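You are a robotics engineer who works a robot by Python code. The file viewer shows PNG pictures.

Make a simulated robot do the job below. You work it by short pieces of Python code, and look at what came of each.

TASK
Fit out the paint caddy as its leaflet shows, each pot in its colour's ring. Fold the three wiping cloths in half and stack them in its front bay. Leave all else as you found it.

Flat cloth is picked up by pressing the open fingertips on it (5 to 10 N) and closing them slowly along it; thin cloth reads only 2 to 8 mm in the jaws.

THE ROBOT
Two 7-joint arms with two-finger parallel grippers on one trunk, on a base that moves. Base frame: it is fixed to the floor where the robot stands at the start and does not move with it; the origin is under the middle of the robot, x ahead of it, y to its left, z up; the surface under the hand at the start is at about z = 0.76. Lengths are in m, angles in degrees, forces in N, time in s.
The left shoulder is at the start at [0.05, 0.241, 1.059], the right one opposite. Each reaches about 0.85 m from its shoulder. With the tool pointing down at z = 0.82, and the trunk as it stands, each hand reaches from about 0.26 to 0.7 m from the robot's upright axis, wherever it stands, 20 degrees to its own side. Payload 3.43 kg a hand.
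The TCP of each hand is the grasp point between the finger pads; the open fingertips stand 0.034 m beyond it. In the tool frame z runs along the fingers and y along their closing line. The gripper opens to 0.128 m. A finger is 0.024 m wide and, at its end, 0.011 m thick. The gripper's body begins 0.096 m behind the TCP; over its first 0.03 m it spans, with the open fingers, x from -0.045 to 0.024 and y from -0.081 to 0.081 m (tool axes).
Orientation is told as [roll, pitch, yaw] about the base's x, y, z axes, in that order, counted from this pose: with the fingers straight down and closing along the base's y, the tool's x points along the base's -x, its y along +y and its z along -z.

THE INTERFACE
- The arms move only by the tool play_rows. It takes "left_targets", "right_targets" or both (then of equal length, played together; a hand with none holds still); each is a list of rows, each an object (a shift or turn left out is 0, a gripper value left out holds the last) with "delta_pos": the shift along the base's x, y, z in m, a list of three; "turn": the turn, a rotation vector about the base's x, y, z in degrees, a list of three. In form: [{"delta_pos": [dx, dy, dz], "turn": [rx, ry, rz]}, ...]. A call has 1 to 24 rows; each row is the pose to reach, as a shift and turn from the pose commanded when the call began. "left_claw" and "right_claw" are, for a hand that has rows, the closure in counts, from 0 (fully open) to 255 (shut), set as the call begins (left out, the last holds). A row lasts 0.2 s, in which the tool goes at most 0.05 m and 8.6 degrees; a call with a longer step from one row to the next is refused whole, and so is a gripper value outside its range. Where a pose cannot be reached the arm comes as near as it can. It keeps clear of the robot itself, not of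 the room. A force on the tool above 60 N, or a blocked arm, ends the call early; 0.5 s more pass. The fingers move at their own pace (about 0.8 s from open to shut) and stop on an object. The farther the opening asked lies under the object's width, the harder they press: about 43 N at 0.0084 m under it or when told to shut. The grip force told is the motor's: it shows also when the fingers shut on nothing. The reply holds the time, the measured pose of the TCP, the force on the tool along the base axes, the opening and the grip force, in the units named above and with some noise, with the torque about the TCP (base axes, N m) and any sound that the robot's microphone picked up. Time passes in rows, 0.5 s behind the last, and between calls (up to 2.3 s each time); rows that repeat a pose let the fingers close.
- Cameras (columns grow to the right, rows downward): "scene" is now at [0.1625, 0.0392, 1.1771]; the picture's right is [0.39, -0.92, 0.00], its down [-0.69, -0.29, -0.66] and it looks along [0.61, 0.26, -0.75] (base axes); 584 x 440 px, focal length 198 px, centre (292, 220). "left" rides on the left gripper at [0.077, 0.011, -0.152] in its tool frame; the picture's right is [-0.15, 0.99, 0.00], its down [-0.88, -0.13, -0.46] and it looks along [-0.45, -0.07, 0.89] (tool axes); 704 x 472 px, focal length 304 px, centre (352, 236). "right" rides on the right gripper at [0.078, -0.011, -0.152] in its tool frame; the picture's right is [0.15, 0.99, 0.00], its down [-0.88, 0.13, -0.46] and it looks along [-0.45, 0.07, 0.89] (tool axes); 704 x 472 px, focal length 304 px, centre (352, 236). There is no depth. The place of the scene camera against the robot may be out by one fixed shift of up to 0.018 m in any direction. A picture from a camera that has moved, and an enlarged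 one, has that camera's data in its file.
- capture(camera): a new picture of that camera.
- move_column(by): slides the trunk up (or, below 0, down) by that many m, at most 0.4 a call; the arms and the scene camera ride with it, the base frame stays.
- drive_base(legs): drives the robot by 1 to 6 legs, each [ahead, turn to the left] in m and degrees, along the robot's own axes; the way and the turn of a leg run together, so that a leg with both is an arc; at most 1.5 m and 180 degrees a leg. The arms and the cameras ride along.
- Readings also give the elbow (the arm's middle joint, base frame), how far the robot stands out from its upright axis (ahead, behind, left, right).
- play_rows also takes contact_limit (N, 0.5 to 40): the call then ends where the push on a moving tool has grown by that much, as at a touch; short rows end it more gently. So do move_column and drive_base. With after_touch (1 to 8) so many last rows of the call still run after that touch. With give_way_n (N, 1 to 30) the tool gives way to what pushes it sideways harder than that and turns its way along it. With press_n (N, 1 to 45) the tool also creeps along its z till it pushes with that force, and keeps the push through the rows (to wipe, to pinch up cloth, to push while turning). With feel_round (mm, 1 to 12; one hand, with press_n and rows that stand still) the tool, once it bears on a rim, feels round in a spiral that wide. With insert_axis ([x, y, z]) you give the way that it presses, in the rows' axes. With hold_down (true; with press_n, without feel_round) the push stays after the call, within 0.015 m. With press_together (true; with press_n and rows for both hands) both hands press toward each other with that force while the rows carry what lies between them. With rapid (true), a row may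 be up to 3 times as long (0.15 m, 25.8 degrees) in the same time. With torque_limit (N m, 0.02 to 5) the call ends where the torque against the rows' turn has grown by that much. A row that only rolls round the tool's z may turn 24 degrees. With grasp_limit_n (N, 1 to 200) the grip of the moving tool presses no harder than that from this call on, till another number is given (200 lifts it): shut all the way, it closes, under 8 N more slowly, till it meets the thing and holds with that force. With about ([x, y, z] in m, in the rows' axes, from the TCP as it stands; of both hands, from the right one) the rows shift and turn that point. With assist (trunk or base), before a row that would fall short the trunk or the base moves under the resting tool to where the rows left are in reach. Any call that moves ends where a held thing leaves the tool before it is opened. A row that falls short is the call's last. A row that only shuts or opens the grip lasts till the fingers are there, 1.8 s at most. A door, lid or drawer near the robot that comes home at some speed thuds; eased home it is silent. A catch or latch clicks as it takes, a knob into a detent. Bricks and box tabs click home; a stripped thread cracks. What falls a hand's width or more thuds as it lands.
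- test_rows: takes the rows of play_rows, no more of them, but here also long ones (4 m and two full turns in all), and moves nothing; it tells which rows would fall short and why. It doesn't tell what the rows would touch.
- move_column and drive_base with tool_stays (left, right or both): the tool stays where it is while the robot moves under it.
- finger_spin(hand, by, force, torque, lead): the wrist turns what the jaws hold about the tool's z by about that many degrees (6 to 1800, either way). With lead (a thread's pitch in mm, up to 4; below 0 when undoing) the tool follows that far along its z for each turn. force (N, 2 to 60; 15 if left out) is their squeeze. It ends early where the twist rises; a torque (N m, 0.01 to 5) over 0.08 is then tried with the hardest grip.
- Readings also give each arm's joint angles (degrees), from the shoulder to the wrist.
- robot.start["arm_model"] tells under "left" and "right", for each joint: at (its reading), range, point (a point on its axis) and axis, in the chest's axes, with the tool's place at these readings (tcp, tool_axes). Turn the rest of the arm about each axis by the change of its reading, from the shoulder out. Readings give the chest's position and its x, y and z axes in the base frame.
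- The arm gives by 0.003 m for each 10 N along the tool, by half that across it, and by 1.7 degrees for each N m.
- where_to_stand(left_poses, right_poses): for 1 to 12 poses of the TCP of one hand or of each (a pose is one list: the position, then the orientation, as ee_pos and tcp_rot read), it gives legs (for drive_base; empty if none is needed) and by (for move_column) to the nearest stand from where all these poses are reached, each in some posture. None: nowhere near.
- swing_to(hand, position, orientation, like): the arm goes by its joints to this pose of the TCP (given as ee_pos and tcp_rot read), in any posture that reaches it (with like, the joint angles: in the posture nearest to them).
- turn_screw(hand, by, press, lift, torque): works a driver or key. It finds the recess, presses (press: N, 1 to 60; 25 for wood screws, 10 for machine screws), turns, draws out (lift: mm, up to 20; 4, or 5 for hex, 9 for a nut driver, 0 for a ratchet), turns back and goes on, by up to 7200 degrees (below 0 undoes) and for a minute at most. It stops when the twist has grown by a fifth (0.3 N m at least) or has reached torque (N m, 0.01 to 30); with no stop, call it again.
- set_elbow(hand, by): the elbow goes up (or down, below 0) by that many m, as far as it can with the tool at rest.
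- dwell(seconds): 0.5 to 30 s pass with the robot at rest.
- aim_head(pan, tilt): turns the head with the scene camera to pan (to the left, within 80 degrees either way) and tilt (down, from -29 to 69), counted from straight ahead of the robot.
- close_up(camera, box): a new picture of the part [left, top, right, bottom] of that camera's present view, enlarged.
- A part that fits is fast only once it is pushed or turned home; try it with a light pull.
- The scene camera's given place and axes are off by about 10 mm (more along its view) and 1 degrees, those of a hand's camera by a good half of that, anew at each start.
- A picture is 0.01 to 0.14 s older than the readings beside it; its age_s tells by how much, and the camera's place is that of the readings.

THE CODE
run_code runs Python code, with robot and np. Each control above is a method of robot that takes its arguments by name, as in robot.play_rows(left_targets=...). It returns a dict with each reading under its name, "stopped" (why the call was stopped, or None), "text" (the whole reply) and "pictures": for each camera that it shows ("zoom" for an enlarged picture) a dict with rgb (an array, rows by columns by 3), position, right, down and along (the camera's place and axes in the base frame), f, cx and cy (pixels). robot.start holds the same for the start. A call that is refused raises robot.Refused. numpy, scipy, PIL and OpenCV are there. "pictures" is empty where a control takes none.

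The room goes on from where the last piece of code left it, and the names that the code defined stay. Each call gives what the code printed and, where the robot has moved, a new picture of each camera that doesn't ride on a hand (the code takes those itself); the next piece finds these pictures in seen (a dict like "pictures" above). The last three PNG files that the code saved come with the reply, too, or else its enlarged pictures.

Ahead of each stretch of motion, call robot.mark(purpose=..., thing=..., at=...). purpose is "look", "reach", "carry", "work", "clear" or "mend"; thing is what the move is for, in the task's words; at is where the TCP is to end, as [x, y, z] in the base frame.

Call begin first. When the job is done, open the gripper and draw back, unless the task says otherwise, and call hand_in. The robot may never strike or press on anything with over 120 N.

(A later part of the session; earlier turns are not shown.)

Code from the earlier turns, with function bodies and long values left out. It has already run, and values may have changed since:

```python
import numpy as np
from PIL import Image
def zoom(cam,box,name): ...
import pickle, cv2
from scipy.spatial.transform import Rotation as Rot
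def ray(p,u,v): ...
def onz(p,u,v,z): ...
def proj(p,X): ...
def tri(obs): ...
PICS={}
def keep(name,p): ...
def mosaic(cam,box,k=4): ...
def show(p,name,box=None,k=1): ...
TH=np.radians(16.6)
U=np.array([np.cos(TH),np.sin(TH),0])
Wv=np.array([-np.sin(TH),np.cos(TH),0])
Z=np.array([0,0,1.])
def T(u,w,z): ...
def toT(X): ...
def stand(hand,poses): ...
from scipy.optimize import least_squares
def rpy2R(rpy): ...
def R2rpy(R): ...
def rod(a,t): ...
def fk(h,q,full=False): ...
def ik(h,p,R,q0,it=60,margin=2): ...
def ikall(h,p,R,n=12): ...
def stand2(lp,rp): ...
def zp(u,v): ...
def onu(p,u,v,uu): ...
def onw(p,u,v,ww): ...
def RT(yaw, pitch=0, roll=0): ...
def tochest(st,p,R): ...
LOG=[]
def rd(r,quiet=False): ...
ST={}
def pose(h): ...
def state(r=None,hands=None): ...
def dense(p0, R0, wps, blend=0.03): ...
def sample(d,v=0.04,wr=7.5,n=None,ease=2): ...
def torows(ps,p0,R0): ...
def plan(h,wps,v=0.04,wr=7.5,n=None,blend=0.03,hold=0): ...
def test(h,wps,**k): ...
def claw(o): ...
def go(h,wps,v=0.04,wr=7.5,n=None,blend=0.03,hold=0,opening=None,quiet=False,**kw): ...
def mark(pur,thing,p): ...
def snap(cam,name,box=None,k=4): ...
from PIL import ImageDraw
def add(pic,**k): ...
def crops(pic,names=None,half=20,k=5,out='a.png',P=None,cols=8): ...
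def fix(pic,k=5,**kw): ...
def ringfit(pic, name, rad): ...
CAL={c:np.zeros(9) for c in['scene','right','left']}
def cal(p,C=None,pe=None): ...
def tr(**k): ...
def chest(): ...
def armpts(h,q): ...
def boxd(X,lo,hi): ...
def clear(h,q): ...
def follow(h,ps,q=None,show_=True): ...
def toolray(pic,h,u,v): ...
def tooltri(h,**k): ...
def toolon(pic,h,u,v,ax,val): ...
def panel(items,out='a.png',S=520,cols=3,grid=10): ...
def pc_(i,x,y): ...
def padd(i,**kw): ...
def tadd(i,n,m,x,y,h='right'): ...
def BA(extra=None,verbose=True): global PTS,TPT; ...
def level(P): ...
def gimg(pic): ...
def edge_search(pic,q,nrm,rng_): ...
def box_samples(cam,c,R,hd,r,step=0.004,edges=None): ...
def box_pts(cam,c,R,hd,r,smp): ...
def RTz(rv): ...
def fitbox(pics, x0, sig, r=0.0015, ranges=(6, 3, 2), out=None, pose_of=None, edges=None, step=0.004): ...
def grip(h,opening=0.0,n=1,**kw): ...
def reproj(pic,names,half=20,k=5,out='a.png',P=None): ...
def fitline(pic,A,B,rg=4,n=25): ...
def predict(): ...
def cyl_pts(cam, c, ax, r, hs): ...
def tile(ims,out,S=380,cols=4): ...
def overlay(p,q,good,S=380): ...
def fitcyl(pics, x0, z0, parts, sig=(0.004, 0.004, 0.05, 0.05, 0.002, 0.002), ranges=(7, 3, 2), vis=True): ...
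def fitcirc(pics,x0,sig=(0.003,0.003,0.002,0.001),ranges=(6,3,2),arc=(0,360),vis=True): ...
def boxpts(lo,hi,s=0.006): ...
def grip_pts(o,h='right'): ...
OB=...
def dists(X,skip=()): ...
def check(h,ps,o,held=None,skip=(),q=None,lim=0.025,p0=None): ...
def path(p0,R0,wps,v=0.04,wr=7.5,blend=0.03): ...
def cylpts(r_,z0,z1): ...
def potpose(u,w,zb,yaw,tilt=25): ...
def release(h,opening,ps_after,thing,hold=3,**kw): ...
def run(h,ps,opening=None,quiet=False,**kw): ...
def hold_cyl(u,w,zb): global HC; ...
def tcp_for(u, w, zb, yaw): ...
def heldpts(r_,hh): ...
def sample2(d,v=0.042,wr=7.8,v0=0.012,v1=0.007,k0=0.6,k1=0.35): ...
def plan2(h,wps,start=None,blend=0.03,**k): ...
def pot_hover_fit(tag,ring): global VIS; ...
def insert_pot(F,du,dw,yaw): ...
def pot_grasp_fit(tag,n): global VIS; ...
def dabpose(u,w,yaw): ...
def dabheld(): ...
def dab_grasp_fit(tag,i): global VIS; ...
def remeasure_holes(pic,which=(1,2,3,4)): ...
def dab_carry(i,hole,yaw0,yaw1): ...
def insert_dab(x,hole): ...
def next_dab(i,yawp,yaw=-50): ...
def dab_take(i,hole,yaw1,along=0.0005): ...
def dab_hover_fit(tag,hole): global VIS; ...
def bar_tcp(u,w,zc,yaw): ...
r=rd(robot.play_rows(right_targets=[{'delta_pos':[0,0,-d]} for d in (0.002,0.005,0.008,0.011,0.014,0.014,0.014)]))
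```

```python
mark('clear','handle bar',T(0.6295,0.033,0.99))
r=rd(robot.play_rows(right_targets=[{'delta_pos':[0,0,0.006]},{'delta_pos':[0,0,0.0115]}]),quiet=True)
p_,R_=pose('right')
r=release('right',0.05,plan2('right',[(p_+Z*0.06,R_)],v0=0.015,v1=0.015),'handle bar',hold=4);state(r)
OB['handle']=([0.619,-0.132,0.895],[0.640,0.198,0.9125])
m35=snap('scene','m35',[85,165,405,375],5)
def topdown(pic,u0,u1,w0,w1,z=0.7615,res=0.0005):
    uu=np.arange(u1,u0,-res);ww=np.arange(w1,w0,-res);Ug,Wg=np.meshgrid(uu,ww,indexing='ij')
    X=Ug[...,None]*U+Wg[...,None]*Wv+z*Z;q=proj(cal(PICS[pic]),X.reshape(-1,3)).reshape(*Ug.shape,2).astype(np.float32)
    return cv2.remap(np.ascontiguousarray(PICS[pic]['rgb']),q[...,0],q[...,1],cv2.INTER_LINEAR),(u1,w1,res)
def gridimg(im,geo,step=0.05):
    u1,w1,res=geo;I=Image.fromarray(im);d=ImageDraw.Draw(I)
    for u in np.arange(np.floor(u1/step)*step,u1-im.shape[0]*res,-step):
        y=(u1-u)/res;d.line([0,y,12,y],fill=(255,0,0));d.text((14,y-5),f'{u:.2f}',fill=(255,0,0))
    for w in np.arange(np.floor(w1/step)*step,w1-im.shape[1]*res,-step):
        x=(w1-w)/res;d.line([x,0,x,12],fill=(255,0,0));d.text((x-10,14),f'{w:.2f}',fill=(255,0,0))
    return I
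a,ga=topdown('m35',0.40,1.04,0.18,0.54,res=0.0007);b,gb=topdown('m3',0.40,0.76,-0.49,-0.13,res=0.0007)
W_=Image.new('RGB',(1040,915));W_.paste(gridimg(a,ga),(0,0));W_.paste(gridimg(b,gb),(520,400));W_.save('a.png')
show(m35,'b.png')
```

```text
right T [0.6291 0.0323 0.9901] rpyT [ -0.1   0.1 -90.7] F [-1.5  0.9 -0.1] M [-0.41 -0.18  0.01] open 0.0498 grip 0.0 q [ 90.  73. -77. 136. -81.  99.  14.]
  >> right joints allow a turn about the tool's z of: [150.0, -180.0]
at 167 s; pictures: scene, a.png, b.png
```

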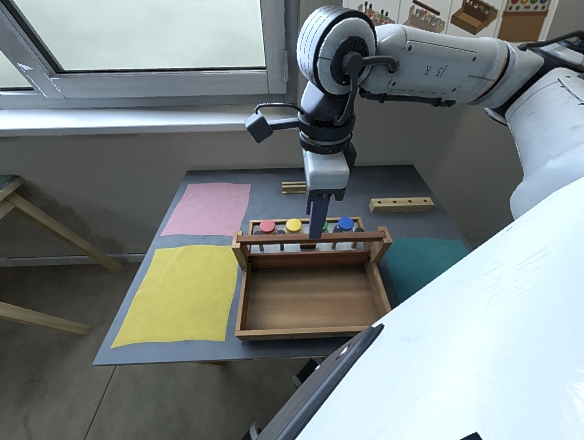

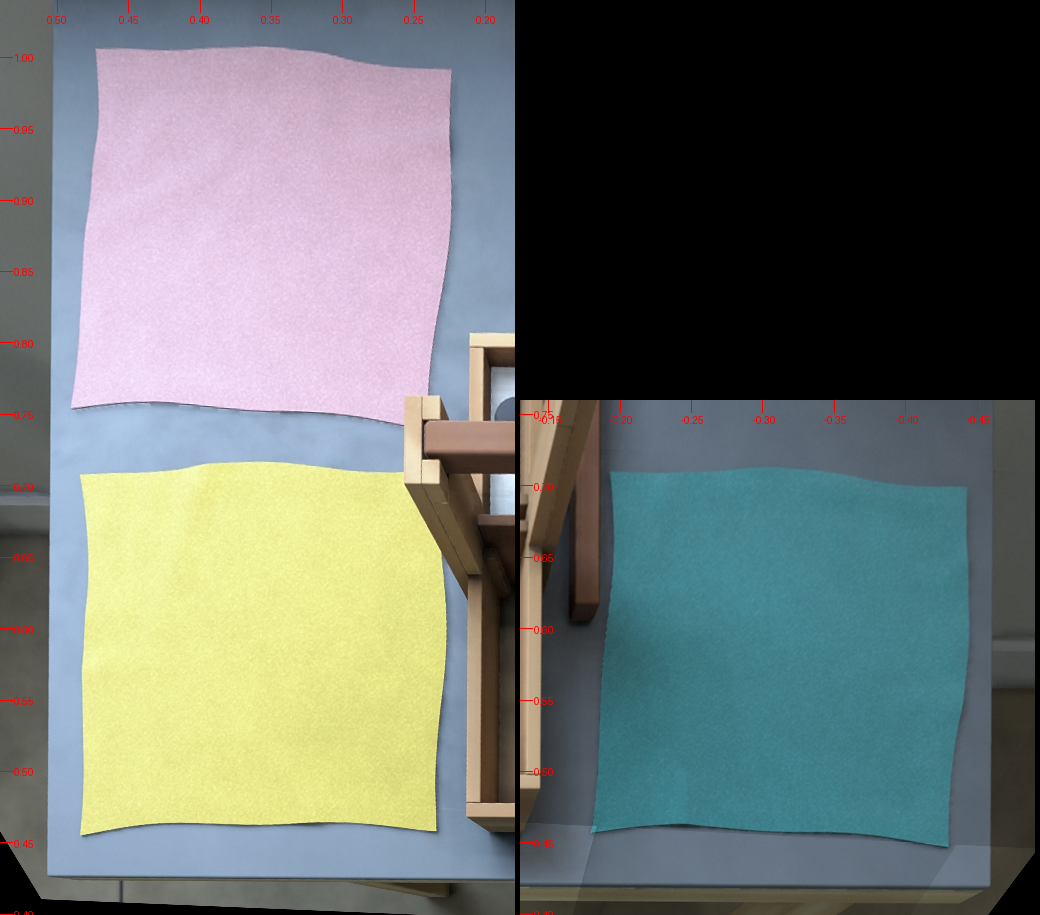

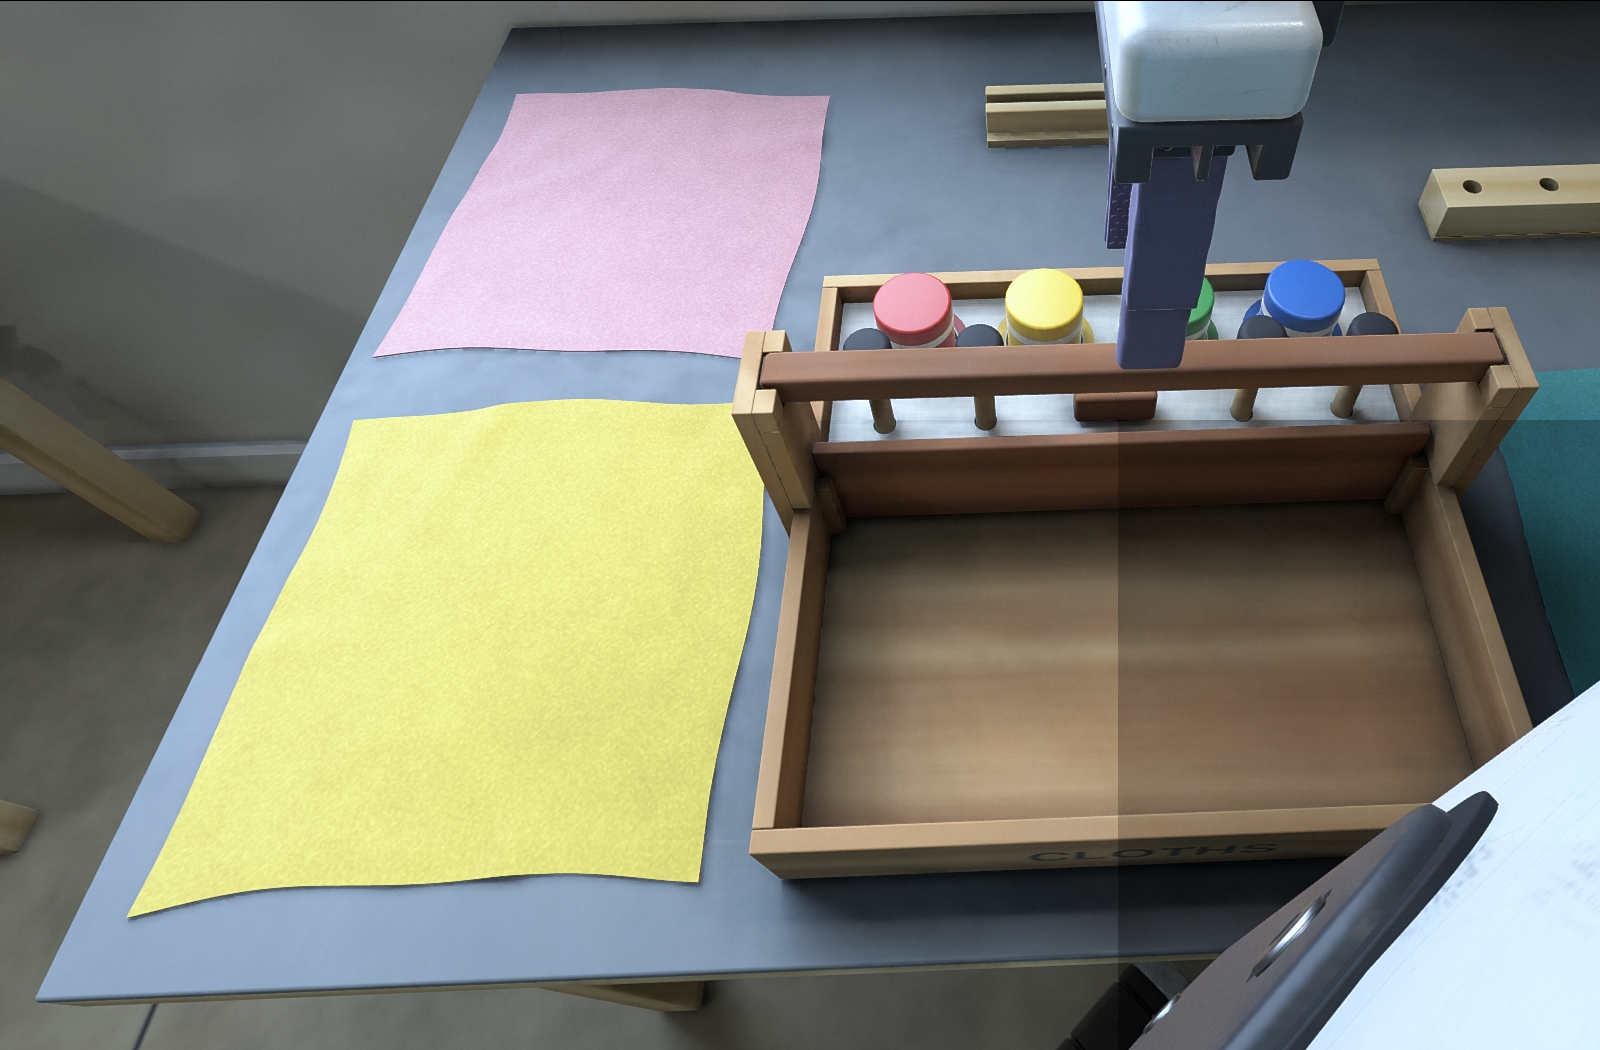

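```python
def RC(alpha=0,yaw=0):
    # fingers closing along u, cameras to the left; alpha>0 leans the wrist toward the robot
    return rod(Z,np.radians(yaw))@rod(Wv,-np.radians(alpha))@RT(-90,0)
def tip2tcp(u,w,z,R): return T(u,w,z)-0.034*R[:,2]
st=(0.155,0.011,18,1.17)
for p in [tip2tcp(0.585,0.455,0.761,RC()),tip2tcp(0.55,0.134,0.95,RC())]:
    o=ikall('left',*tochest(st,p,RC()),n=40)
    for q_ in sorted(o,key=lambda q:q[0]): 
        pts=fk('left',q_,True)[2];print(q_.round(),pts[3].round(2))
    print()
```

```text
[  40.   16.  -13.   72. -159.  109.   79.] [ 0.26  0.32 -0.22]
[ 41.  -7.  19.  72. 162. 109.  55.] [ 0.27  0.21 -0.22]
[  41.   20.  -19.   72. -151.  107.   84.] [ 0.26  0.34 -0.21]
[ 47. -17.  37.  72. 142. 104.  44.] [ 0.28  0.16 -0.19]
[ 48.  30. -39.  72.  47. -99. -86.] [ 0.26  0.39 -0.17]
[ 48. -19.  40.  72. 139. 102.  42.] [ 0.28  0.15 -0.19]
[ 57.  37. -59.  72.  62. -90. -80.] [ 0.27  0.41 -0.13]
[ 57.  37. -60.  72.  63. -90. -80.] [ 0.27  0.41 -0.13]
[ 77.  41. -95.  72.  85. -74. -75.] [ 0.29  0.43 -0.06]
[  84.   40. -106.   72.  -88.   69.  105.] [ 0.3   0.42 -0.03]
[  85.   39. -108.   72.   93.  -68.  -75.] [ 0.3   0.42 -0.03]
[  91.   37. -119.   72.  100.  -63.  -76.] [ 0.31  0.42 -0.01]
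[100. -19. 139.  72.  61.  52.  34.] [0.35 0.15 0.04]
[101. -18. 140.  72.  60.  51.  34.] [0.35 0.16 0.04]
[101. -18. 141.  72.  58.  51.  35.] [0.35 0.16 0.04]
[ 102.   29. -143.   72.  120.  -51.  -81.] [0.32 0.38 0.04]
[102. -17. 143.  72.  57.  50.  35.] [0.35 0.16 0.05]
[ 102.   29. -143.   72.  -59.   51.   98.] [0.32 0.38 0.04]
[103. -16. 145.  72.  54.  49.  36.] [0.35 0.17 0.05]
[ 103.   28. -145.   72.  123.  -50.  -82.] [0.33 0.38 0.05]

[ 80.  10. -70.  95. -98. 109. 154.] [ 0.36  0.27 -0.05]
[ 80.  10. -70.  95. -98. 109. 154.] [ 0.36  0.27 -0.04]
[  81.   10.  -71.   95.   82. -108.  -26.] [ 0.36  0.28 -0.04]
[  83.   11.  -73.   95.   85. -106.  -25.] [ 0.36  0.28 -0.03]
[  86.   11.  -77.   95.   87. -103.  -25.] [ 0.36  0.28 -0.02]
[ 90.  12. -81.  95.  91. -99. -25.] [0.36 0.29 0.  ]
[ 95.  13. -87.  95. -85.  94. 155.] [0.36 0.29 0.03]
[ 106.   12. -100.   95.  -74.   83.  153.] [0.35 0.29 0.08]
[ 125.    5. -122.   95.  127.  -64.  -37.] [0.31 0.25 0.17]
[ 130.    1. -128.   95.  134.  -60.  -41.] [0.3  0.23 0.19]
[ 144.  -13. -145.   95.  -15.   49.  117.] [0.24 0.16 0.23]
at 167 s; pictures: none, as the robot has not moved
```

```python
QN={'left':np.array([88,45,-90,90,90,-88,-40.]),'right':np.array([88,45,-90,90,-90,88,-10.])}
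def cloth_poses(pl,pr,alpha=33):
    half=np.hypot(pl[0]-pr[0],pl[1]-pr[1])/2;o=[]
    o.append(('pinch',tip2tcp(*pl,0.761,RC()),tip2tcp(*pr,0.761,RC()),RC()))
    o.append(('lift',tip2tcp(pl[0]-0.02,pl[1],0.95,RC()),tip2tcp(pr[0]-0.02,pr[1],0.95,RC()),RC()))
    for n,u,z,a in[('over',0.565,0.95,15),('touch',0.606,0.878,alpha),('end',0.513,0.793,alpha),('out',0.50,0.86,alpha-10)]:
        o.append((n,tip2tcp(u,0.034+half,z,RC(a)),tip2tcp(u,0.034-half,z,RC(a)),RC(a)))
    return o
def evalstand(st,pl,pr,alpha=33,verbose=False):
    worst=[];q={h:QN[h].copy() for h in QN}
    for n,a,b,R in cloth_poses(pl,pr,alpha):
        for h,p in(('left',a),('right',b)):
            pc,Rc=tochest(st,p,R);qq,e=ik(h,pc,Rc,q[h],margin=3)
            wr=pc-0.236*Rc[:,2];d=np.linalg.norm(wr-[0.05,0.241 if h=='left' else -0.241,0])
            if e<1e-3:q[h]=qq
            worst.append((e,d,wr[0]))
            if verbose: print(n,h,round(e,4),'dist',round(d,3),'wrist',wr.round(2),qq.round())
    w=np.array(worst);return w[:,0].max().round(4),w[:,1].min().round(3),w[:,1].max().round(3),w[:,2].min().round(3)
YL,YR=(0.585,0.455),(0.5855,0.258)
TL,TR_=(0.5855,-0.217),(0.5745,-0.415)
for name,(pl,pr),hs in[('yellow',(YL,YR),(6,12,18,24)),('teal',(TL,TR_),(-6,-12,-18,-24))]:
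    for u,w in[(0.18,0.024),(0.155,0.011),(0.13,0.0)]:
        for z in(1.17,1.22):
            print(name,u,w,z,[(h,)+tuple(map(float,evalstand((u,w,h,z),pl,pr))) for h in hs])
```

```text
yellow 0.18 0.024 1.17 [(6, 0.0306, 0.211, 0.59, 0.176), (12, 0.0401, 0.189, 0.569, 0.163), (18, 0.0567, 0.167, 0.548, 0.149), (24, 0.0733, 0.146, 0.525, 0.134)]
yellow 0.18 0.024 1.22 [(6, 0.0409, 0.231, 0.604, 0.176), (12, 0.025, 0.211, 0.584, 0.163), (18, 0.0408, 0.191, 0.563, 0.149), (24, 0.0563, 0.173, 0.541, 0.134)]
yellow 0.155 0.011 1.17 [(6, 0.0481, 0.237, 0.614, 0.202), (12, 0.0209, 0.214, 0.594, 0.191), (18, 0.0384, 0.192, 0.572, 0.177), (24, 0.0559, 0.169, 0.549, 0.162)]
yellow 0.155 0.011 1.22 [(6, 0.0501, 0.255, 0.628, 0.202), (12, 0.0206, 0.234, 0.607, 0.191), (18, 0.0234, 0.213, 0.586, 0.177), (24, 0.0401, 0.193, 0.564, 0.162)]
yellow 0.13 0.0 1.17 [(6, 0.0623, 0.262, 0.638, 0.228), (12, 0.0277, 0.239, 0.616, 0.217), (18, 0.0203, 0.215, 0.594, 0.204), (24, 0.0385, 0.192, 0.571, 0.189)]
yellow 0.13 0.0 1.22 [(6, 0.0582, 0.278, 0.65, 0.228), (12, 0.0326, 0.256, 0.63, 0.217), (18, 0.0059, 0.235, 0.608, 0.204), (24, 0.0234, 0.213, 0.585, 0.189)]
teal 0.18 0.024 1.17 [(-6, 0.0409, 0.197, 0.596, 0.174), (-12, 0.0514, 0.175, 0.575, 0.159), (-18, 0.0686, 0.153, 0.554, 0.143), (-24, 0.0856, 0.13, 0.531, 0.125)]
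teal 0.18 0.024 1.22 [(-6, 0.0423, 0.218, 0.609, 0.174), (-12, 0.0359, 0.198, 0.589, 0.159), (-18, 0.0521, 0.179, 0.568, 0.143), (-24, 0.0678, 0.16, 0.546, 0.125)]
teal 0.155 0.011 1.17 [(-6, 0.0325, 0.209, 0.6, 0.197), (-12, 0.0442, 0.185, 0.579, 0.181), (-18, 0.0627, 0.161, 0.556, 0.163), (-24, 0.0811, 0.138, 0.533, 0.143)]
teal 0.155 0.011 1.22 [(-6, 0.0363, 0.228, 0.613, 0.197), (-12, 0.029, 0.207, 0.593, 0.181), (-18, 0.0467, 0.186, 0.571, 0.163), (-24, 0.0641, 0.166, 0.549, 0.143)]
teal 0.13 0.0 1.17 [(-6, 0.0281, 0.224, 0.607, 0.221), (-12, 0.0333, 0.199, 0.585, 0.203), (-18, 0.0524, 0.175, 0.562, 0.183), (-24, 0.0713, 0.151, 0.545, 0.161)]
teal 0.13 0.0 1.22 [(-6, 0.0345, 0.242, 0.62, 0.221), (-12, 0.0184, 0.22, 0.599, 0.203), (-18, 0.0369, 0.198, 0.577, 0.183), (-24, 0.0551, 0.177, 0.559, 0.161)]
at 167 s; pictures: none, as the robot has not moved
```

```python
def ev(st,items):
    q={h:QN[h].copy() for h in QN}
    for n,a,b,R in items:
        s=n
        for h,p in(('left',a),('right',b)):
            pc,Rc=tochest(st,p,R);qq,e=ik(h,pc,Rc,q[h],margin=3);q[h]=qq
            wr=pc-0.236*Rc[:,2];d=np.linalg.norm(wr-[0.05,0.241 if h=='left' else -0.241,0])
            s+=f' | {h} e={e:.3f} d={d:.3f} wr={wr.round(2)} q={qq.round()}'
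        print(s)
cp=cloth_poses(YL,YR)
print('yellow');ev((0.147,0.009,17,1.17),cp[:2])
print('bay');ev((0.147,0.009,3,1.17),cp[2:])
print('teal');ev((0.147,0.009,-15,1.17),cloth_poses(TL,TR_)[:2])
def emulate(st,items,hands=('left','right')):
    pc0,Rc0=chest();rows={}
    for h in hands:
        p0,R0=pose(h);ps=[]
        for n,a,b,R in items:
            pc,Rc=tochest(st,a if h=='left' else b,R);ps.append((pc0+Rc0@pc,Rc0@Rc))
        rows[h+'_targets']=torows(ps,p0,R0)
    return robot.test_rows(**rows)['text']
print(emulate((0.147,0.009,3,1.17),cp[2:]))
print(emulate((0.147,0.009,17,1.17),[cp[1],cp[0]]))
```

```text
yellow
pinch | left e=0.000 d=0.521 wr=[ 0.55  0.3  -0.14] q=[ 77.  41. -94.  70.  85. -75. -76.] | right e=0.000 d=0.581 wr=[ 0.49  0.11 -0.14] q=[ 75. -16. -96.  44. -98.  78. -12.]
lift | left e=0.000 d=0.487 wr=[0.53 0.3  0.05] q=[ 95.  48. -88.  82.  93. -96. -72.] | right e=0.000 d=0.556 wr=[0.47 0.12 0.05] q=[ 94. -12. -85.  57. -89.  95.  -4.]
bay
over | left e=0.000 d=0.336 wr=[0.35 0.11 0.04] q=[ 96.  35. -88. 121.  82. -90.  -7.] | right e=0.000 d=0.332 wr=[ 0.34 -0.09  0.04] q=[ 97.  33. -89. 122. -98.  92.   2.]
touch | left e=0.000 d=0.307 wr=[ 0.32  0.11 -0.07] q=[  87.   35. -101.  127.   47.  -83.    5.] | right e=0.000 d=0.306 wr=[ 0.31 -0.09 -0.07] q=[  89.   31. -103.  127. -132.   87.   14.]
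end | left e=0.000 d=0.265 wr=[ 0.23  0.11 -0.15] q=[  74.   33. -114.  136.   26.  -90.   20.] | right e=0.000 d=0.272 wr=[ 0.21 -0.08 -0.15] q=[  76.   24. -116.  135. -150.   95.   31.]
out | left e=0.000 d=0.250 wr=[ 0.25  0.11 -0.06] q=[  84.   35. -100.  139.   54.  -90.   13.] | right e=0.000 d=0.255 wr=[ 0.24 -0.09 -0.06] q=[  85.   29. -101.  138. -124.   94.   24.]
teal
pinch | left e=0.000 d=0.571 wr=[ 0.48 -0.1  -0.14] q=[ 75. -13. -96.  50.  81. -79. -11.] | right e=0.000 d=0.496 wr=[ 0.52 -0.3  -0.14] q=[ 77.  45. -95.  79. -96.  74. -70.]
lift | left e=0.000 d=0.544 wr=[ 0.46 -0.11  0.05] q=[ 93. -10. -85.  62.  91. -96.  -3.] | right e=0.000 d=0.460 wr=[ 0.5  -0.3   0.05] q=[ 95.  52. -89.  90. -87.  96. -67.]
left hand would fall short: row 2, 3, 4 (row 2: joint 1, 2 at its end (1 is at the shoulder); short by 0.074 m and 17.0 degrees; another posture of the arm reaches the last pose; with assist the robot looks for a place from which the rows are in reach)
left hand would fall short: row 2 (row 2: joint 1, 2 at its end (1 is at the shoulder); short by 0.079 m and 0.0 degrees; another posture of the arm reaches the last pose; with assist the robot looks for a place from which the rows are in reach)
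at 167 s; pictures: scene
```

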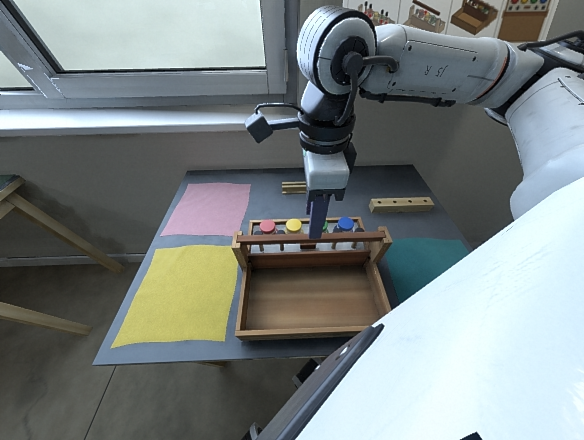

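```python
ACTIVE=['left','right']
def stand_now():
    pc,Rc=chest();return np.r_[toT(pc)[:2],np.degrees(np.arctan2(Rc[1,0],Rc[0,0])-TH),pc[2]].round(4)
print(stand_now())
mark('reach','yellow cloth',T(*YR,0.795))
r=rd(robot.drive_base(legs=[[-0.078,-20]],tool_stays='right'))
print(stand_now())
pL=T(0.575,YL[1],0.93)
pc,Rc=chest();qL,e=ik('left',Rc.T@(pL-pc),Rc.T@RC(),np.array([85,45,-90,78,88,-85,-72.]));print(qL.round(),e)
q0=np.array(ST['left_joint angles'])
for t in np.linspace(0,1,9):
    pts,P_,R_=armpts('left',q0+(qL-q0)*t);print(toT(P_).round(3),toT(R_[:,2]).round(2),'elbow',toT(pts[3]).round(2))
```

```text
[ 0.2169  0.0448 39.8736  1.1727]
left T [0.3443 0.471  1.0442] rpyT [ 0.  -0.3 19.9] F [-0.8  0.5  1. ] M [-0.03 -0.17 -0.02] open 0.1281 grip 0.0 q [ -9. 109.  21. 121. 112. -90.  36.]
right T [0.6303 0.0323 0.9901] rpyT [ -0.3  -0.1 -90.6] F [-0.2 -0.6  1.2] M [-0.    0.05  0.21] open 0.0498 grip 0.0 q [ 92.  34. -82.  99. -87.  99.  -5.]
[ 0.1503  0.0059 19.8768  1.1703]
[ 89.  42. -89.  77.  89. -90. -75.] 1.896095311443704e-05
[0.344 0.471 1.044] [ 0.01  0.   -1.  ] elbow [0.05 0.54 1.27]
[0.345 0.505 1.027] [ 0.08 -0.09 -0.99] elbow [0.03 0.54 1.23]
[0.355 0.522 0.998] [ 0.14 -0.19 -0.97] elbow [0.03 0.55 1.18]
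[0.378 0.522 0.964] [ 0.17 -0.28 -0.95] elbow [0.04 0.55 1.14]
[0.413 0.507 0.934] [ 0.16 -0.34 -0.93] elbow [0.08 0.55 1.11]
[0.455 0.484 0.914] [ 0.12 -0.36 -0.92] elbow [0.13 0.55 1.1 ]
[0.497 0.462 0.904] [ 0.06 -0.32 -0.95] elbow [0.18 0.55 1.1 ]
[0.537 0.45  0.908] [ 0.02 -0.2  -0.98] elbow [0.23 0.53 1.13]
[0.575 0.455 0.93 ] [ 0.  0. -1.] elbow [0.28 0.51 1.17]
at 170 s; pictures: scene
```

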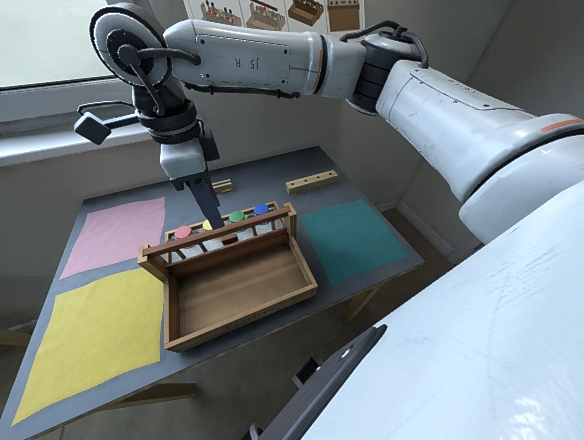

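```python
mark('reach','yellow cloth',T(*YL,0.795))
r=rd(robot.swing_to(hand='left',position=[float(v) for v in pL],orientation=[float(v) for v in R2rpy(RC())],like=[float(v) for v in qL]))
r=rd(robot.aim_head(pan=-2,tilt=58),quiet=True)
L2=snap('left','L2',[0,0,704,400],2);show(L2,'a.png')
```

```text
left T [0.575  0.4548 0.9301] rpyT [  0.1   0.1 -90. ] F [ 0.5  0.2 -1.7] M [-0.03  0.06  0.08] open 0.1281 grip 0.0 q [ 90.  42. -92.  77.  90. -89. -75.]
right T [0.6301 0.0322 0.99  ] rpyT [ -0.3  -0.1 -90.6] F [0.4 0.8 0.3] M [-0.27  0.15 -0.07] open 0.0498 grip 0.0 q [ 91.  34. -82.  99. -87.  99.  -5.]
at 176 s; pictures: scene, a.png
```

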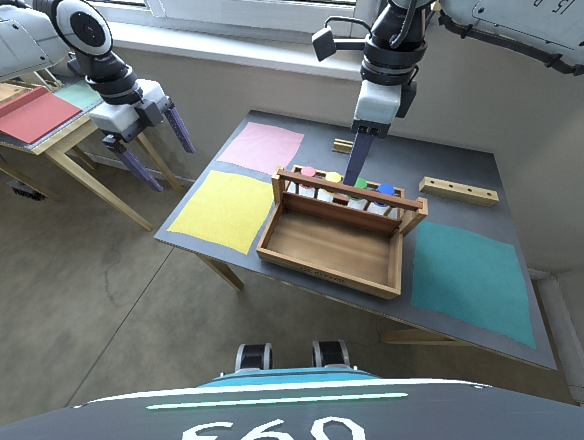

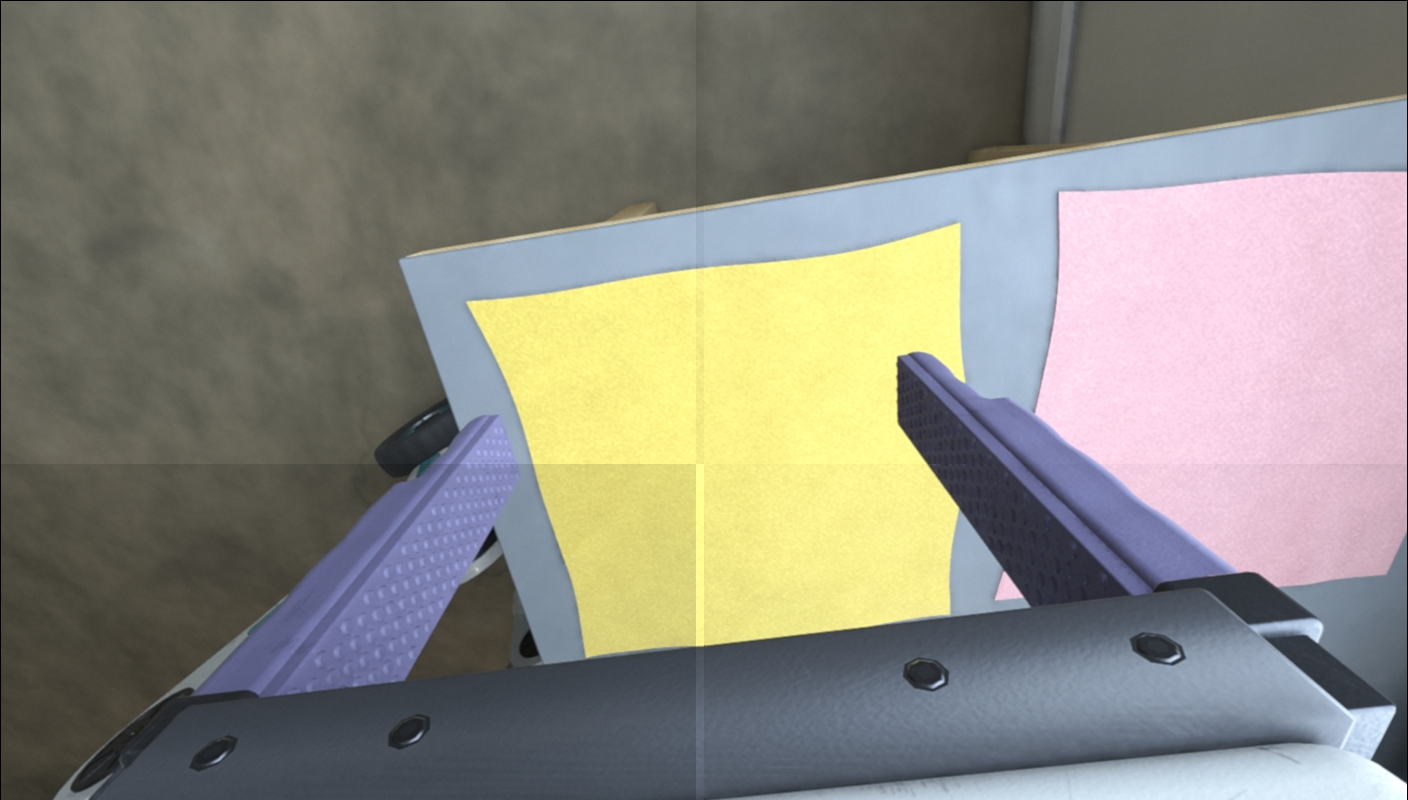

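```python
Wp={n:onz(cal(m35),*uv,0.7612) for n,uv in dict(yNL=(127,917),yFL=(353,420),pNL=(373,357),yNR=(699,883)).items()}
print({n:toT(v).round(4) for n,v in Wp.items()})
pl_,Rl_=pose('left')
obs=[(pl_+Rl_@(TPT[n]*m),uv,1.5) for n,m,uv in[('sO',(1,-1,1),(214,753)),('sI',(1,-1,1),(409,731)),('sI',(1,1,1),(926,674)),('sO',(1,1,1),(1158,648)),('tip',(1,-1,1),(499,415)),('tip',(-1,-1,1),(519,480)),('tip',(1,1,1),(898,356)),('tip',(-1,1,1),(898,423))]]
obs+=[(Wp['yNL'],(467,302),2),(Wp['yFL'],(960,223),2),(Wp['pNL'],(1059,192),2)]
def rs(c):
    cam=cal(L2,{'left':np.r_[c,0,0,0]});return np.concatenate([(proj(cam,X)[0]-uv)/s for X,uv,s in obs]+[c/np.r_[[0.01]*3,[0.005]*3]])
f=least_squares(rs,np.zeros(6),x_scale=0.001);CAL['left']=np.r_[f.x,0,0,0];print(np.degrees(f.x[:3]).round(2),(f.x[3:]*1e3).round(1),f.fun[:-6].round(1))
m36=snap('scene','m36',[150,110,440,310],5)
reproj('m36',['cFL','cFR','lpOF','rpOF','stFR','teFL','teBR','pinkBR'],out='a.png')
```

```text
{'yNL': array([0.4557, 0.484 , 0.7612]), 'yFL': array([0.7081, 0.4845, 0.7612]), 'pNL': array([0.7543, 0.49  , 0.7612]), 'yNR': array([0.458 , 0.2344, 0.7612])}
[-0.26 -0.26  0.42] [ 1.3  1.9 -0.6] [-0.4  0.2 -0.1  0.3 -0.2 -0.1  0.3 -0.   1.6 -0.3  2.  -1.9 -1.  -0.2 -0.5  0.8 -0.   0.3 -0.5 -0.6 -1.2  0.9]
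at 176 s; pictures: a.png
```

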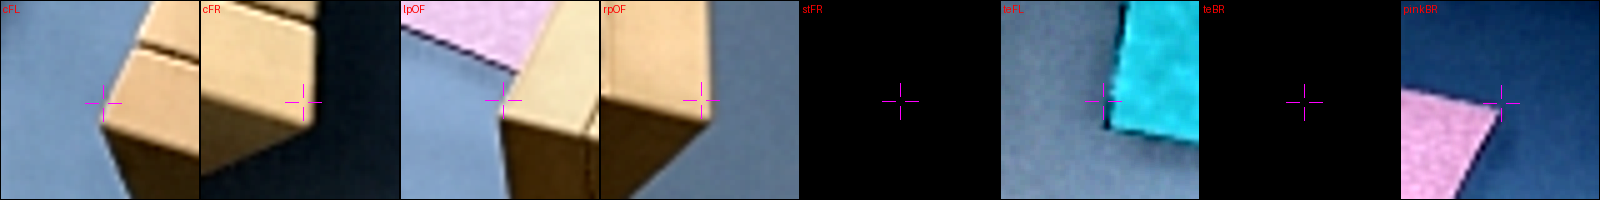

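```python
def resample(ps,start,n):
    L=[start]+list(ps);out=[]
    for s in np.linspace(0,len(L)-1,n+1)[1:]:
        j=min(int(np.floor(s)),len(L)-2);t=s-j
        rv=Rot.from_matrix(L[j+1][1]@L[j][1].T).as_rotvec()
        out.append((L[j][0]+(L[j+1][0]-L[j][0])*t,Rot.from_rotvec(rv*t).as_matrix()@L[j][1]))
    return out
def sync(pl,pr):
    n=max(len(pl),len(pr));return resample(pl,pose('left'),n),resample(pr,pose('right'),n)
def rows2(pl,pr,base=None):
    b=base or (pose('left'),pose('right'))
    return dict(left_targets=torows(pl,*b[0]),right_targets=torows(pr,*b[1]))
def run2(pl,pr,opening=None,quiet=False,**kw):
    base=(pose('left'),pose('right'))
    if opening is not None: kw['left_claw']=kw['right_claw']=claw(opening)
    while pl:
        a,b,pl,pr=pl[:24],pr[:24],pl[24:],pr[24:]
        r=rd(robot.play_rows(**rows2(a,b,base),**kw),quiet=True)
        if r.get('stopped'): break
        base=(a[-1],b[-1])
    if not quiet or r.get('stopped'): state(r)
    return r
def test2(pl,pr):
    if len(pl)>24:
        I=np.linspace(0,len(pl)-1,24).round().astype(int);pl=[pl[i] for i in I];pr=[pr[i] for i in I]
    print(robot.test_rows(**rows2(pl,pr))['text'])
YR=(0.5855,0.260)
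pl=plan2('left',[(tip2tcp(*YL,0.83,RC()),RC(),0.02),(tip2tcp(*YL,0.766,RC()),RC())])
pr=plan2('right',[(tip2tcp(0.575,0.262,0.955,RC()),RC(),0.04),(tip2tcp(*YR,0.83,RC()),RC(),0.02),(tip2tcp(*YR,0.766,RC()),RC())])
pl,pr=sync(pl,pr)
check('left',pl,0.046);check('right',pr+[(tip2tcp(*YR,0.76,RC()),RC())],0.046);test2(pl,pr)
```

```text
14 rows; end q [ 78.  37. -95.  67.  86. -75. -78.] j7 -78.0 -75.0 near: {}
15 rows; end q [  75.  -12.  -95.   48. -100.   79.   -9.] j7 -9.0 1.0 near: {'body-lpost': (0.006, 14), 'body-handle': (0.015, 14)}
every row is in reach
at 176 s; pictures: scene
```

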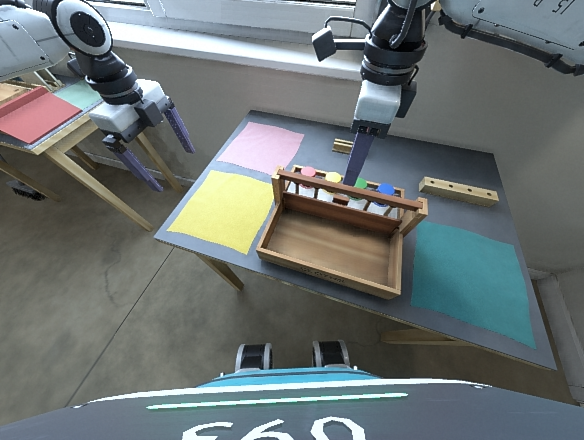

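```python
YR=(0.5855,0.262)
pl=plan2('left',[(tip2tcp(*YL,0.83,RC()),RC(),0.02),(tip2tcp(*YL,0.766,RC()),RC())])
pr=plan2('right',[(tip2tcp(0.575,0.264,0.955,RC()),RC(),0.04),(tip2tcp(*YR,0.83,RC()),RC(),0.02),(tip2tcp(*YR,0.766,RC()),RC())])
pl,pr=sync(pl,pr)
mark('reach','yellow cloth',T(*YR,0.795))
r=run2(pl,pr,opening=0.046)
def look(tag,box=[150,110,440,310],k=4,hands=('left','right')):
    ims=[]
    m=snap('scene','m'+tag,box,k);show(m,'b.png')
    for h in hands:
        p=snap(h,h[0].upper()+tag);ims.append(Image.fromarray(p['rgb']))
    if ims:
        W=Image.new('RGB',(704*len(ims),472))
        for i,im in enumerate(ims): W.paste(im,(704*i,0))
        W.save('a.png')
look('37')
```

```text
left T [0.5851 0.4546 0.8001] rpyT [  0.1   0.  -89.9] F [ 1.6  1.1 -1. ] M [-0.12  0.26  0.27] open 0.0464 grip 0.1 q [ 78.  37. -95.  68.  86. -75. -78.]
right T [0.5857 0.2624 0.8004] rpyT [  0.   -0.3 -90.1] F [-2.1 -0.6  1.4] M [-0.25 -0.1   0.06] open 0.0467 grip 0.2 q [ 76. -12. -95.  47. -99.  80.  -9.]
  >> left joints allow a turn about the tool's z of: [90.0, -250.0] | right joints allow a turn about the tool's z of: [180.0, -160.0]
at 179 s; pictures: scene, b.png, a.png
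```

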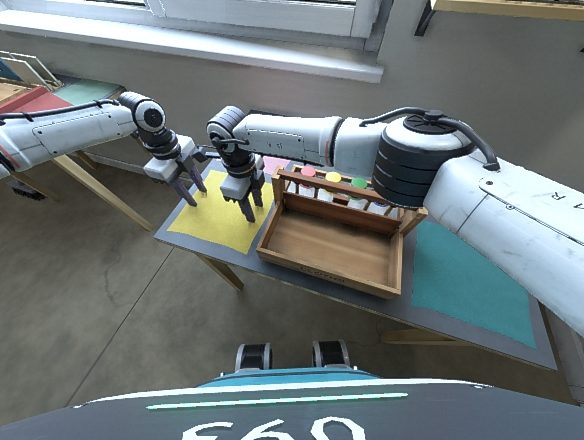

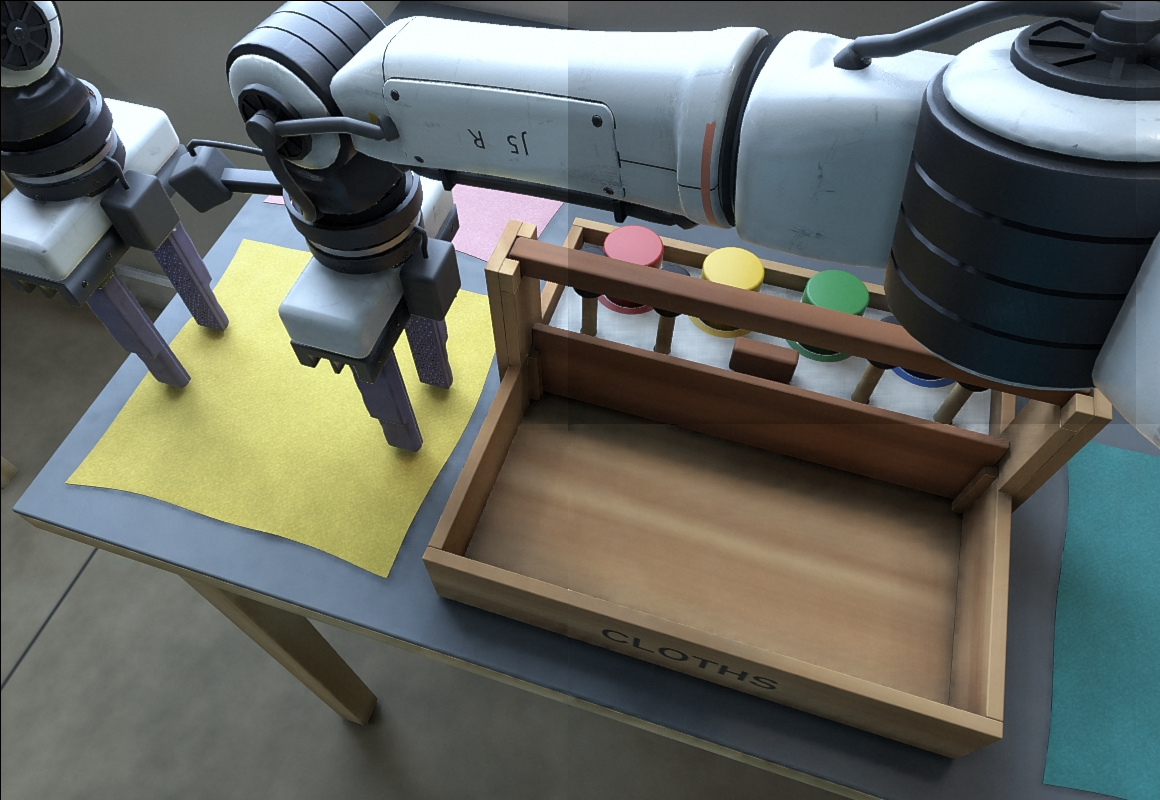

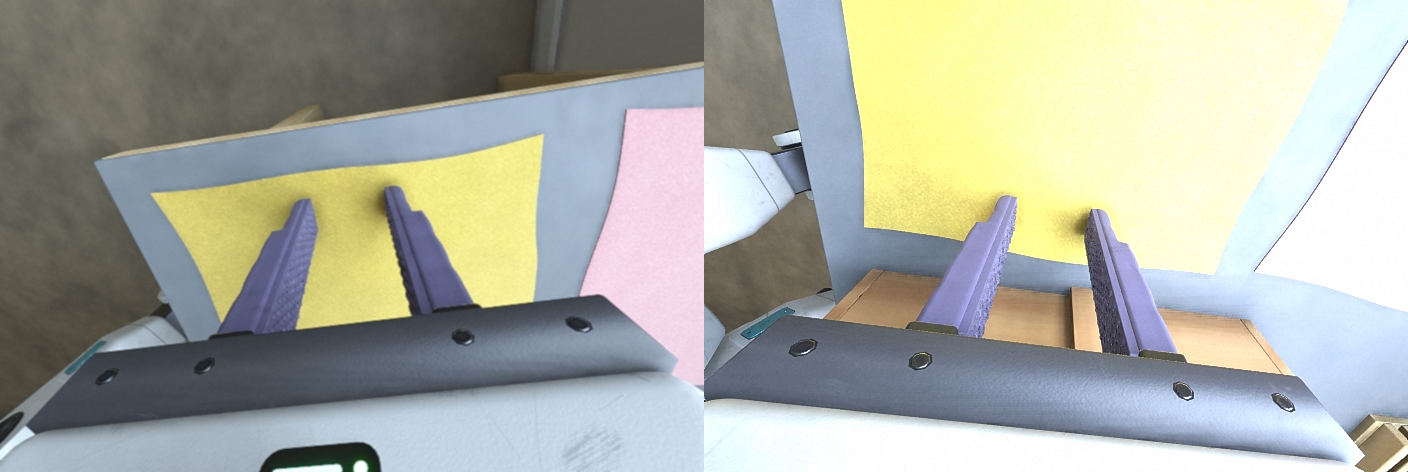

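```python
mark('work','yellow cloth',T(*YR,0.794))
STILL=lambda n:[{'delta_pos':[0,0,0]}]*n
r=rd(robot.play_rows(left_targets=STILL(6),right_targets=STILL(6),press_n=7.5))
print(ST.get('left_mean force'),ST.get('right_mean force'))
```

```text
left T [0.5849 0.4554 0.7956] rpyT [  0.1   0.2 -89.8] F [-0.1  0.   6.9] M [0.21 0.36 0.25] open 0.0464 grip 0.0 q [ 78.  36. -95.  67.  85. -74. -78.]
right T [0.5854 0.2621 0.7954] rpyT [  0.1  -0.2 -90.1] F [-1.  -0.8  9.8] M [ 0.02 -0.03 -0.06] open 0.0467 grip 0.0 q [ 75. -13. -96.  46. -99.  79.  -9.]
  >> left joints allow a turn about the tool's z of: [90.0, -250.0] | right joints allow a turn about the tool's z of: [180.0, -160.0]
[0.13, 0.16, 4.88] [-0.47, -0.18, 3.37]
at 180 s; pictures: scene
```

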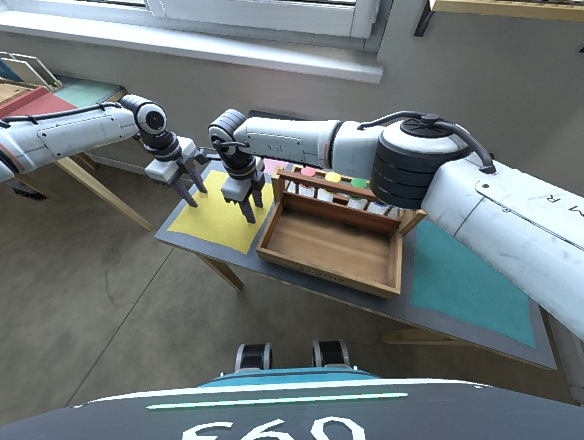

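```python
r=rd(robot.play_rows(left_targets=STILL(9),right_targets=STILL(9),press_n=7.5,left_claw=255,right_claw=255,grasp_limit_n=7.5))
look('38')
```

```text
left T [0.5858 0.4546 0.7956] rpyT [  0.3   0.1 -89.9] F [ 0.4 -0.1  7.6] M [-0.04  0.03  0.17] open 0.0032 grip 6.7 q [ 77.  36. -95.  67.  85. -74. -78.]
right T [0.5848 0.2625 0.7955] rpyT [  0.2   0.3 -90. ] F [-0.3  2.   7.3] M [-0.3  -0.    0.15] open 0.0025 grip 9.5 q [ 75. -12. -96.  48. -99.  78.  -9.]
  >> left joints allow a turn about the tool's z of: [90.0, -250.0] | right joints allow a turn about the tool's z of: [180.0, -160.0]
at 186 s; pictures: scene, b.png, a.png
```

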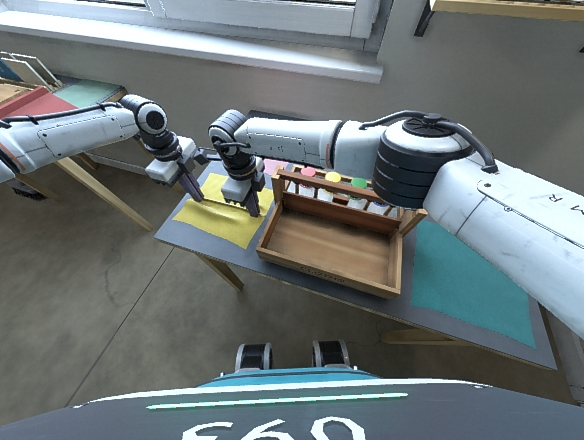

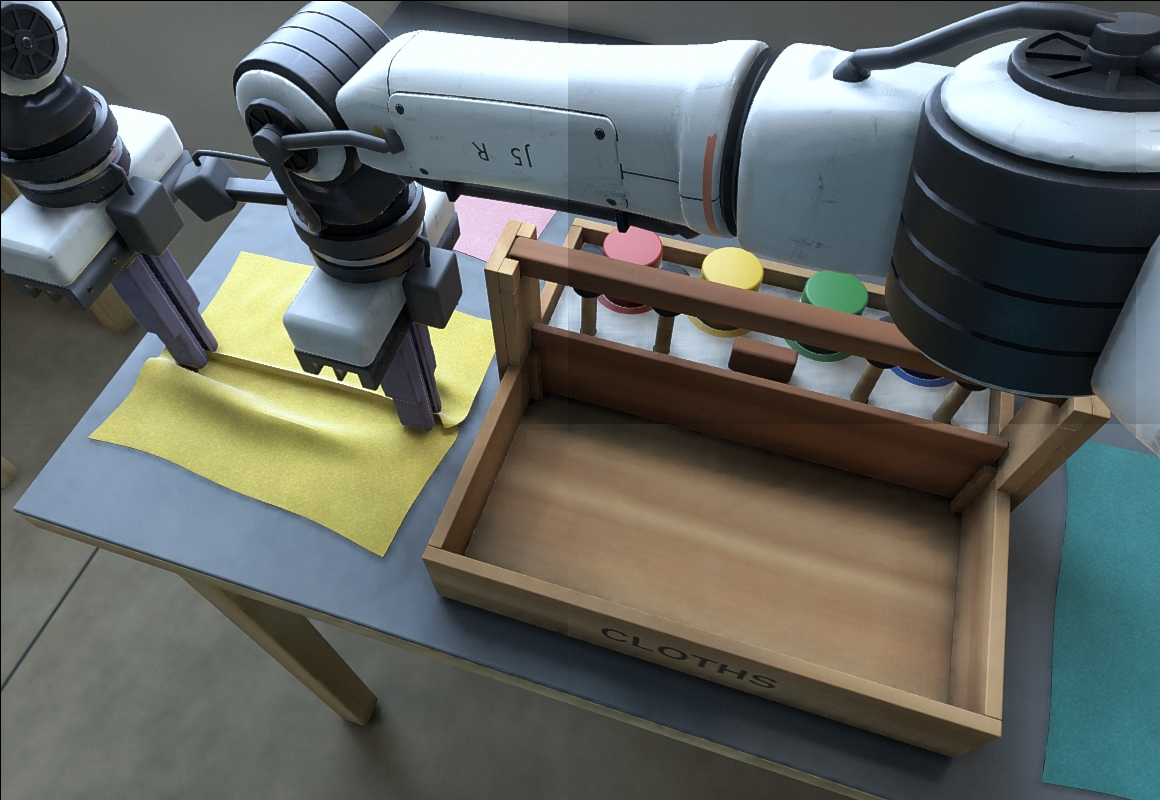

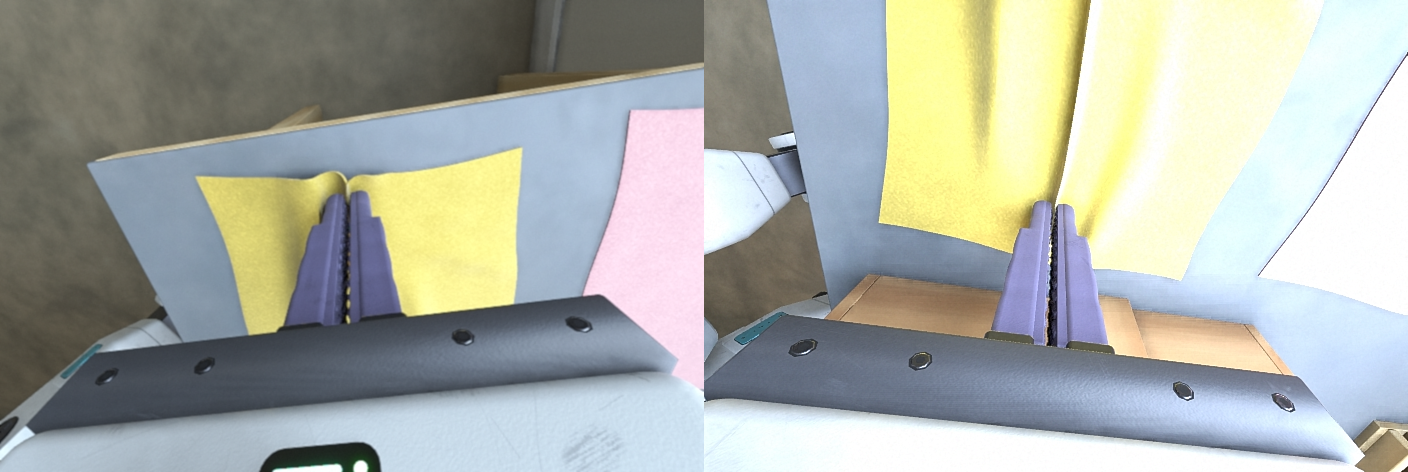

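```python
def pair(c,half,R,yaw=0):
    d=rod(Z,np.radians(yaw))@Wv*half
    p=T(*c)-0.034*R[:,2];return (p+d,R),(p-d,R)
def pairpath(wps,**k):
    # wps: (centre of the fingertips (u,w,z), half span, alpha, yaw, blend); timed on the midpoint
    (a,Ra),(b,Rb)=pose('left'),pose('right')
    def mid(c,al,yw): R=RC(al,yw);return T(*c)-0.034*R[:,2],R
    Rm=Rot.from_matrix([Ra,Rb]).mean().as_matrix()
    ps=sample2(dense((a+b)/2,Rm,[(*mid(c,al,yw),bl) for c,h_,al,yw,bl in wps]),**k)
    dl=Rm.T@(a-b)/2;tgt=np.array([wps[-1][1],0,0]) if wps[-1][1] else dl
    pl=[];pr=[];n=len(ps)
    for i,(p,R) in enumerate(ps):
        t=min(1,(i+1)/min(n,6));d=R@(dl+(tgt-dl)*t)
        pl.append((p+d,R));pr.append((p-d,R))
    return pl,pr
HALF=0.0952
pl,pr=pairpath([((0.5853,0.3585,0.87),HALF,0,0,0.04),((0.575,0.3585,0.945),HALF,0,0,0)],v=0.022,v0=0.005,k0=0.4,v1=0.008)
print(len(pl),toT(pl[-1][0]),toT(pr[-1][0]))
mark('work','yellow cloth',pr[-1][0])
r=run2(pl,pr,grasp_limit_n=20,opening=0.0)
look('39')
```

```text
12 [0.575  0.4537 0.979 ] [0.575  0.2633 0.979 ]
left T [0.5746 0.4544 0.9737] rpyT [ -0.4  -0.2 -90.3] F [ 0.5  0.7 -0.8] M [-0.24  0.05  0.06] open 0.0025 grip 19.0 q [ 93.  41. -88.  76.  92. -95. -76.]
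right T [0.5757 0.2633 0.975 ] rpyT [ -0.1  -0.3 -90. ] F [-0.1  0.4  0.1] M [-0.06  0.26  0.02] open 0.0023 grip 21.0 q [ 92. -10. -85.  57. -91.  95.  -3.]
  >> left joints allow a turn about the tool's z of: [90.0, -250.0] | right joints allow a turn about the tool's z of: [170.0, -160.0]
at 190 s; pictures: scene, b.png, a.png
```

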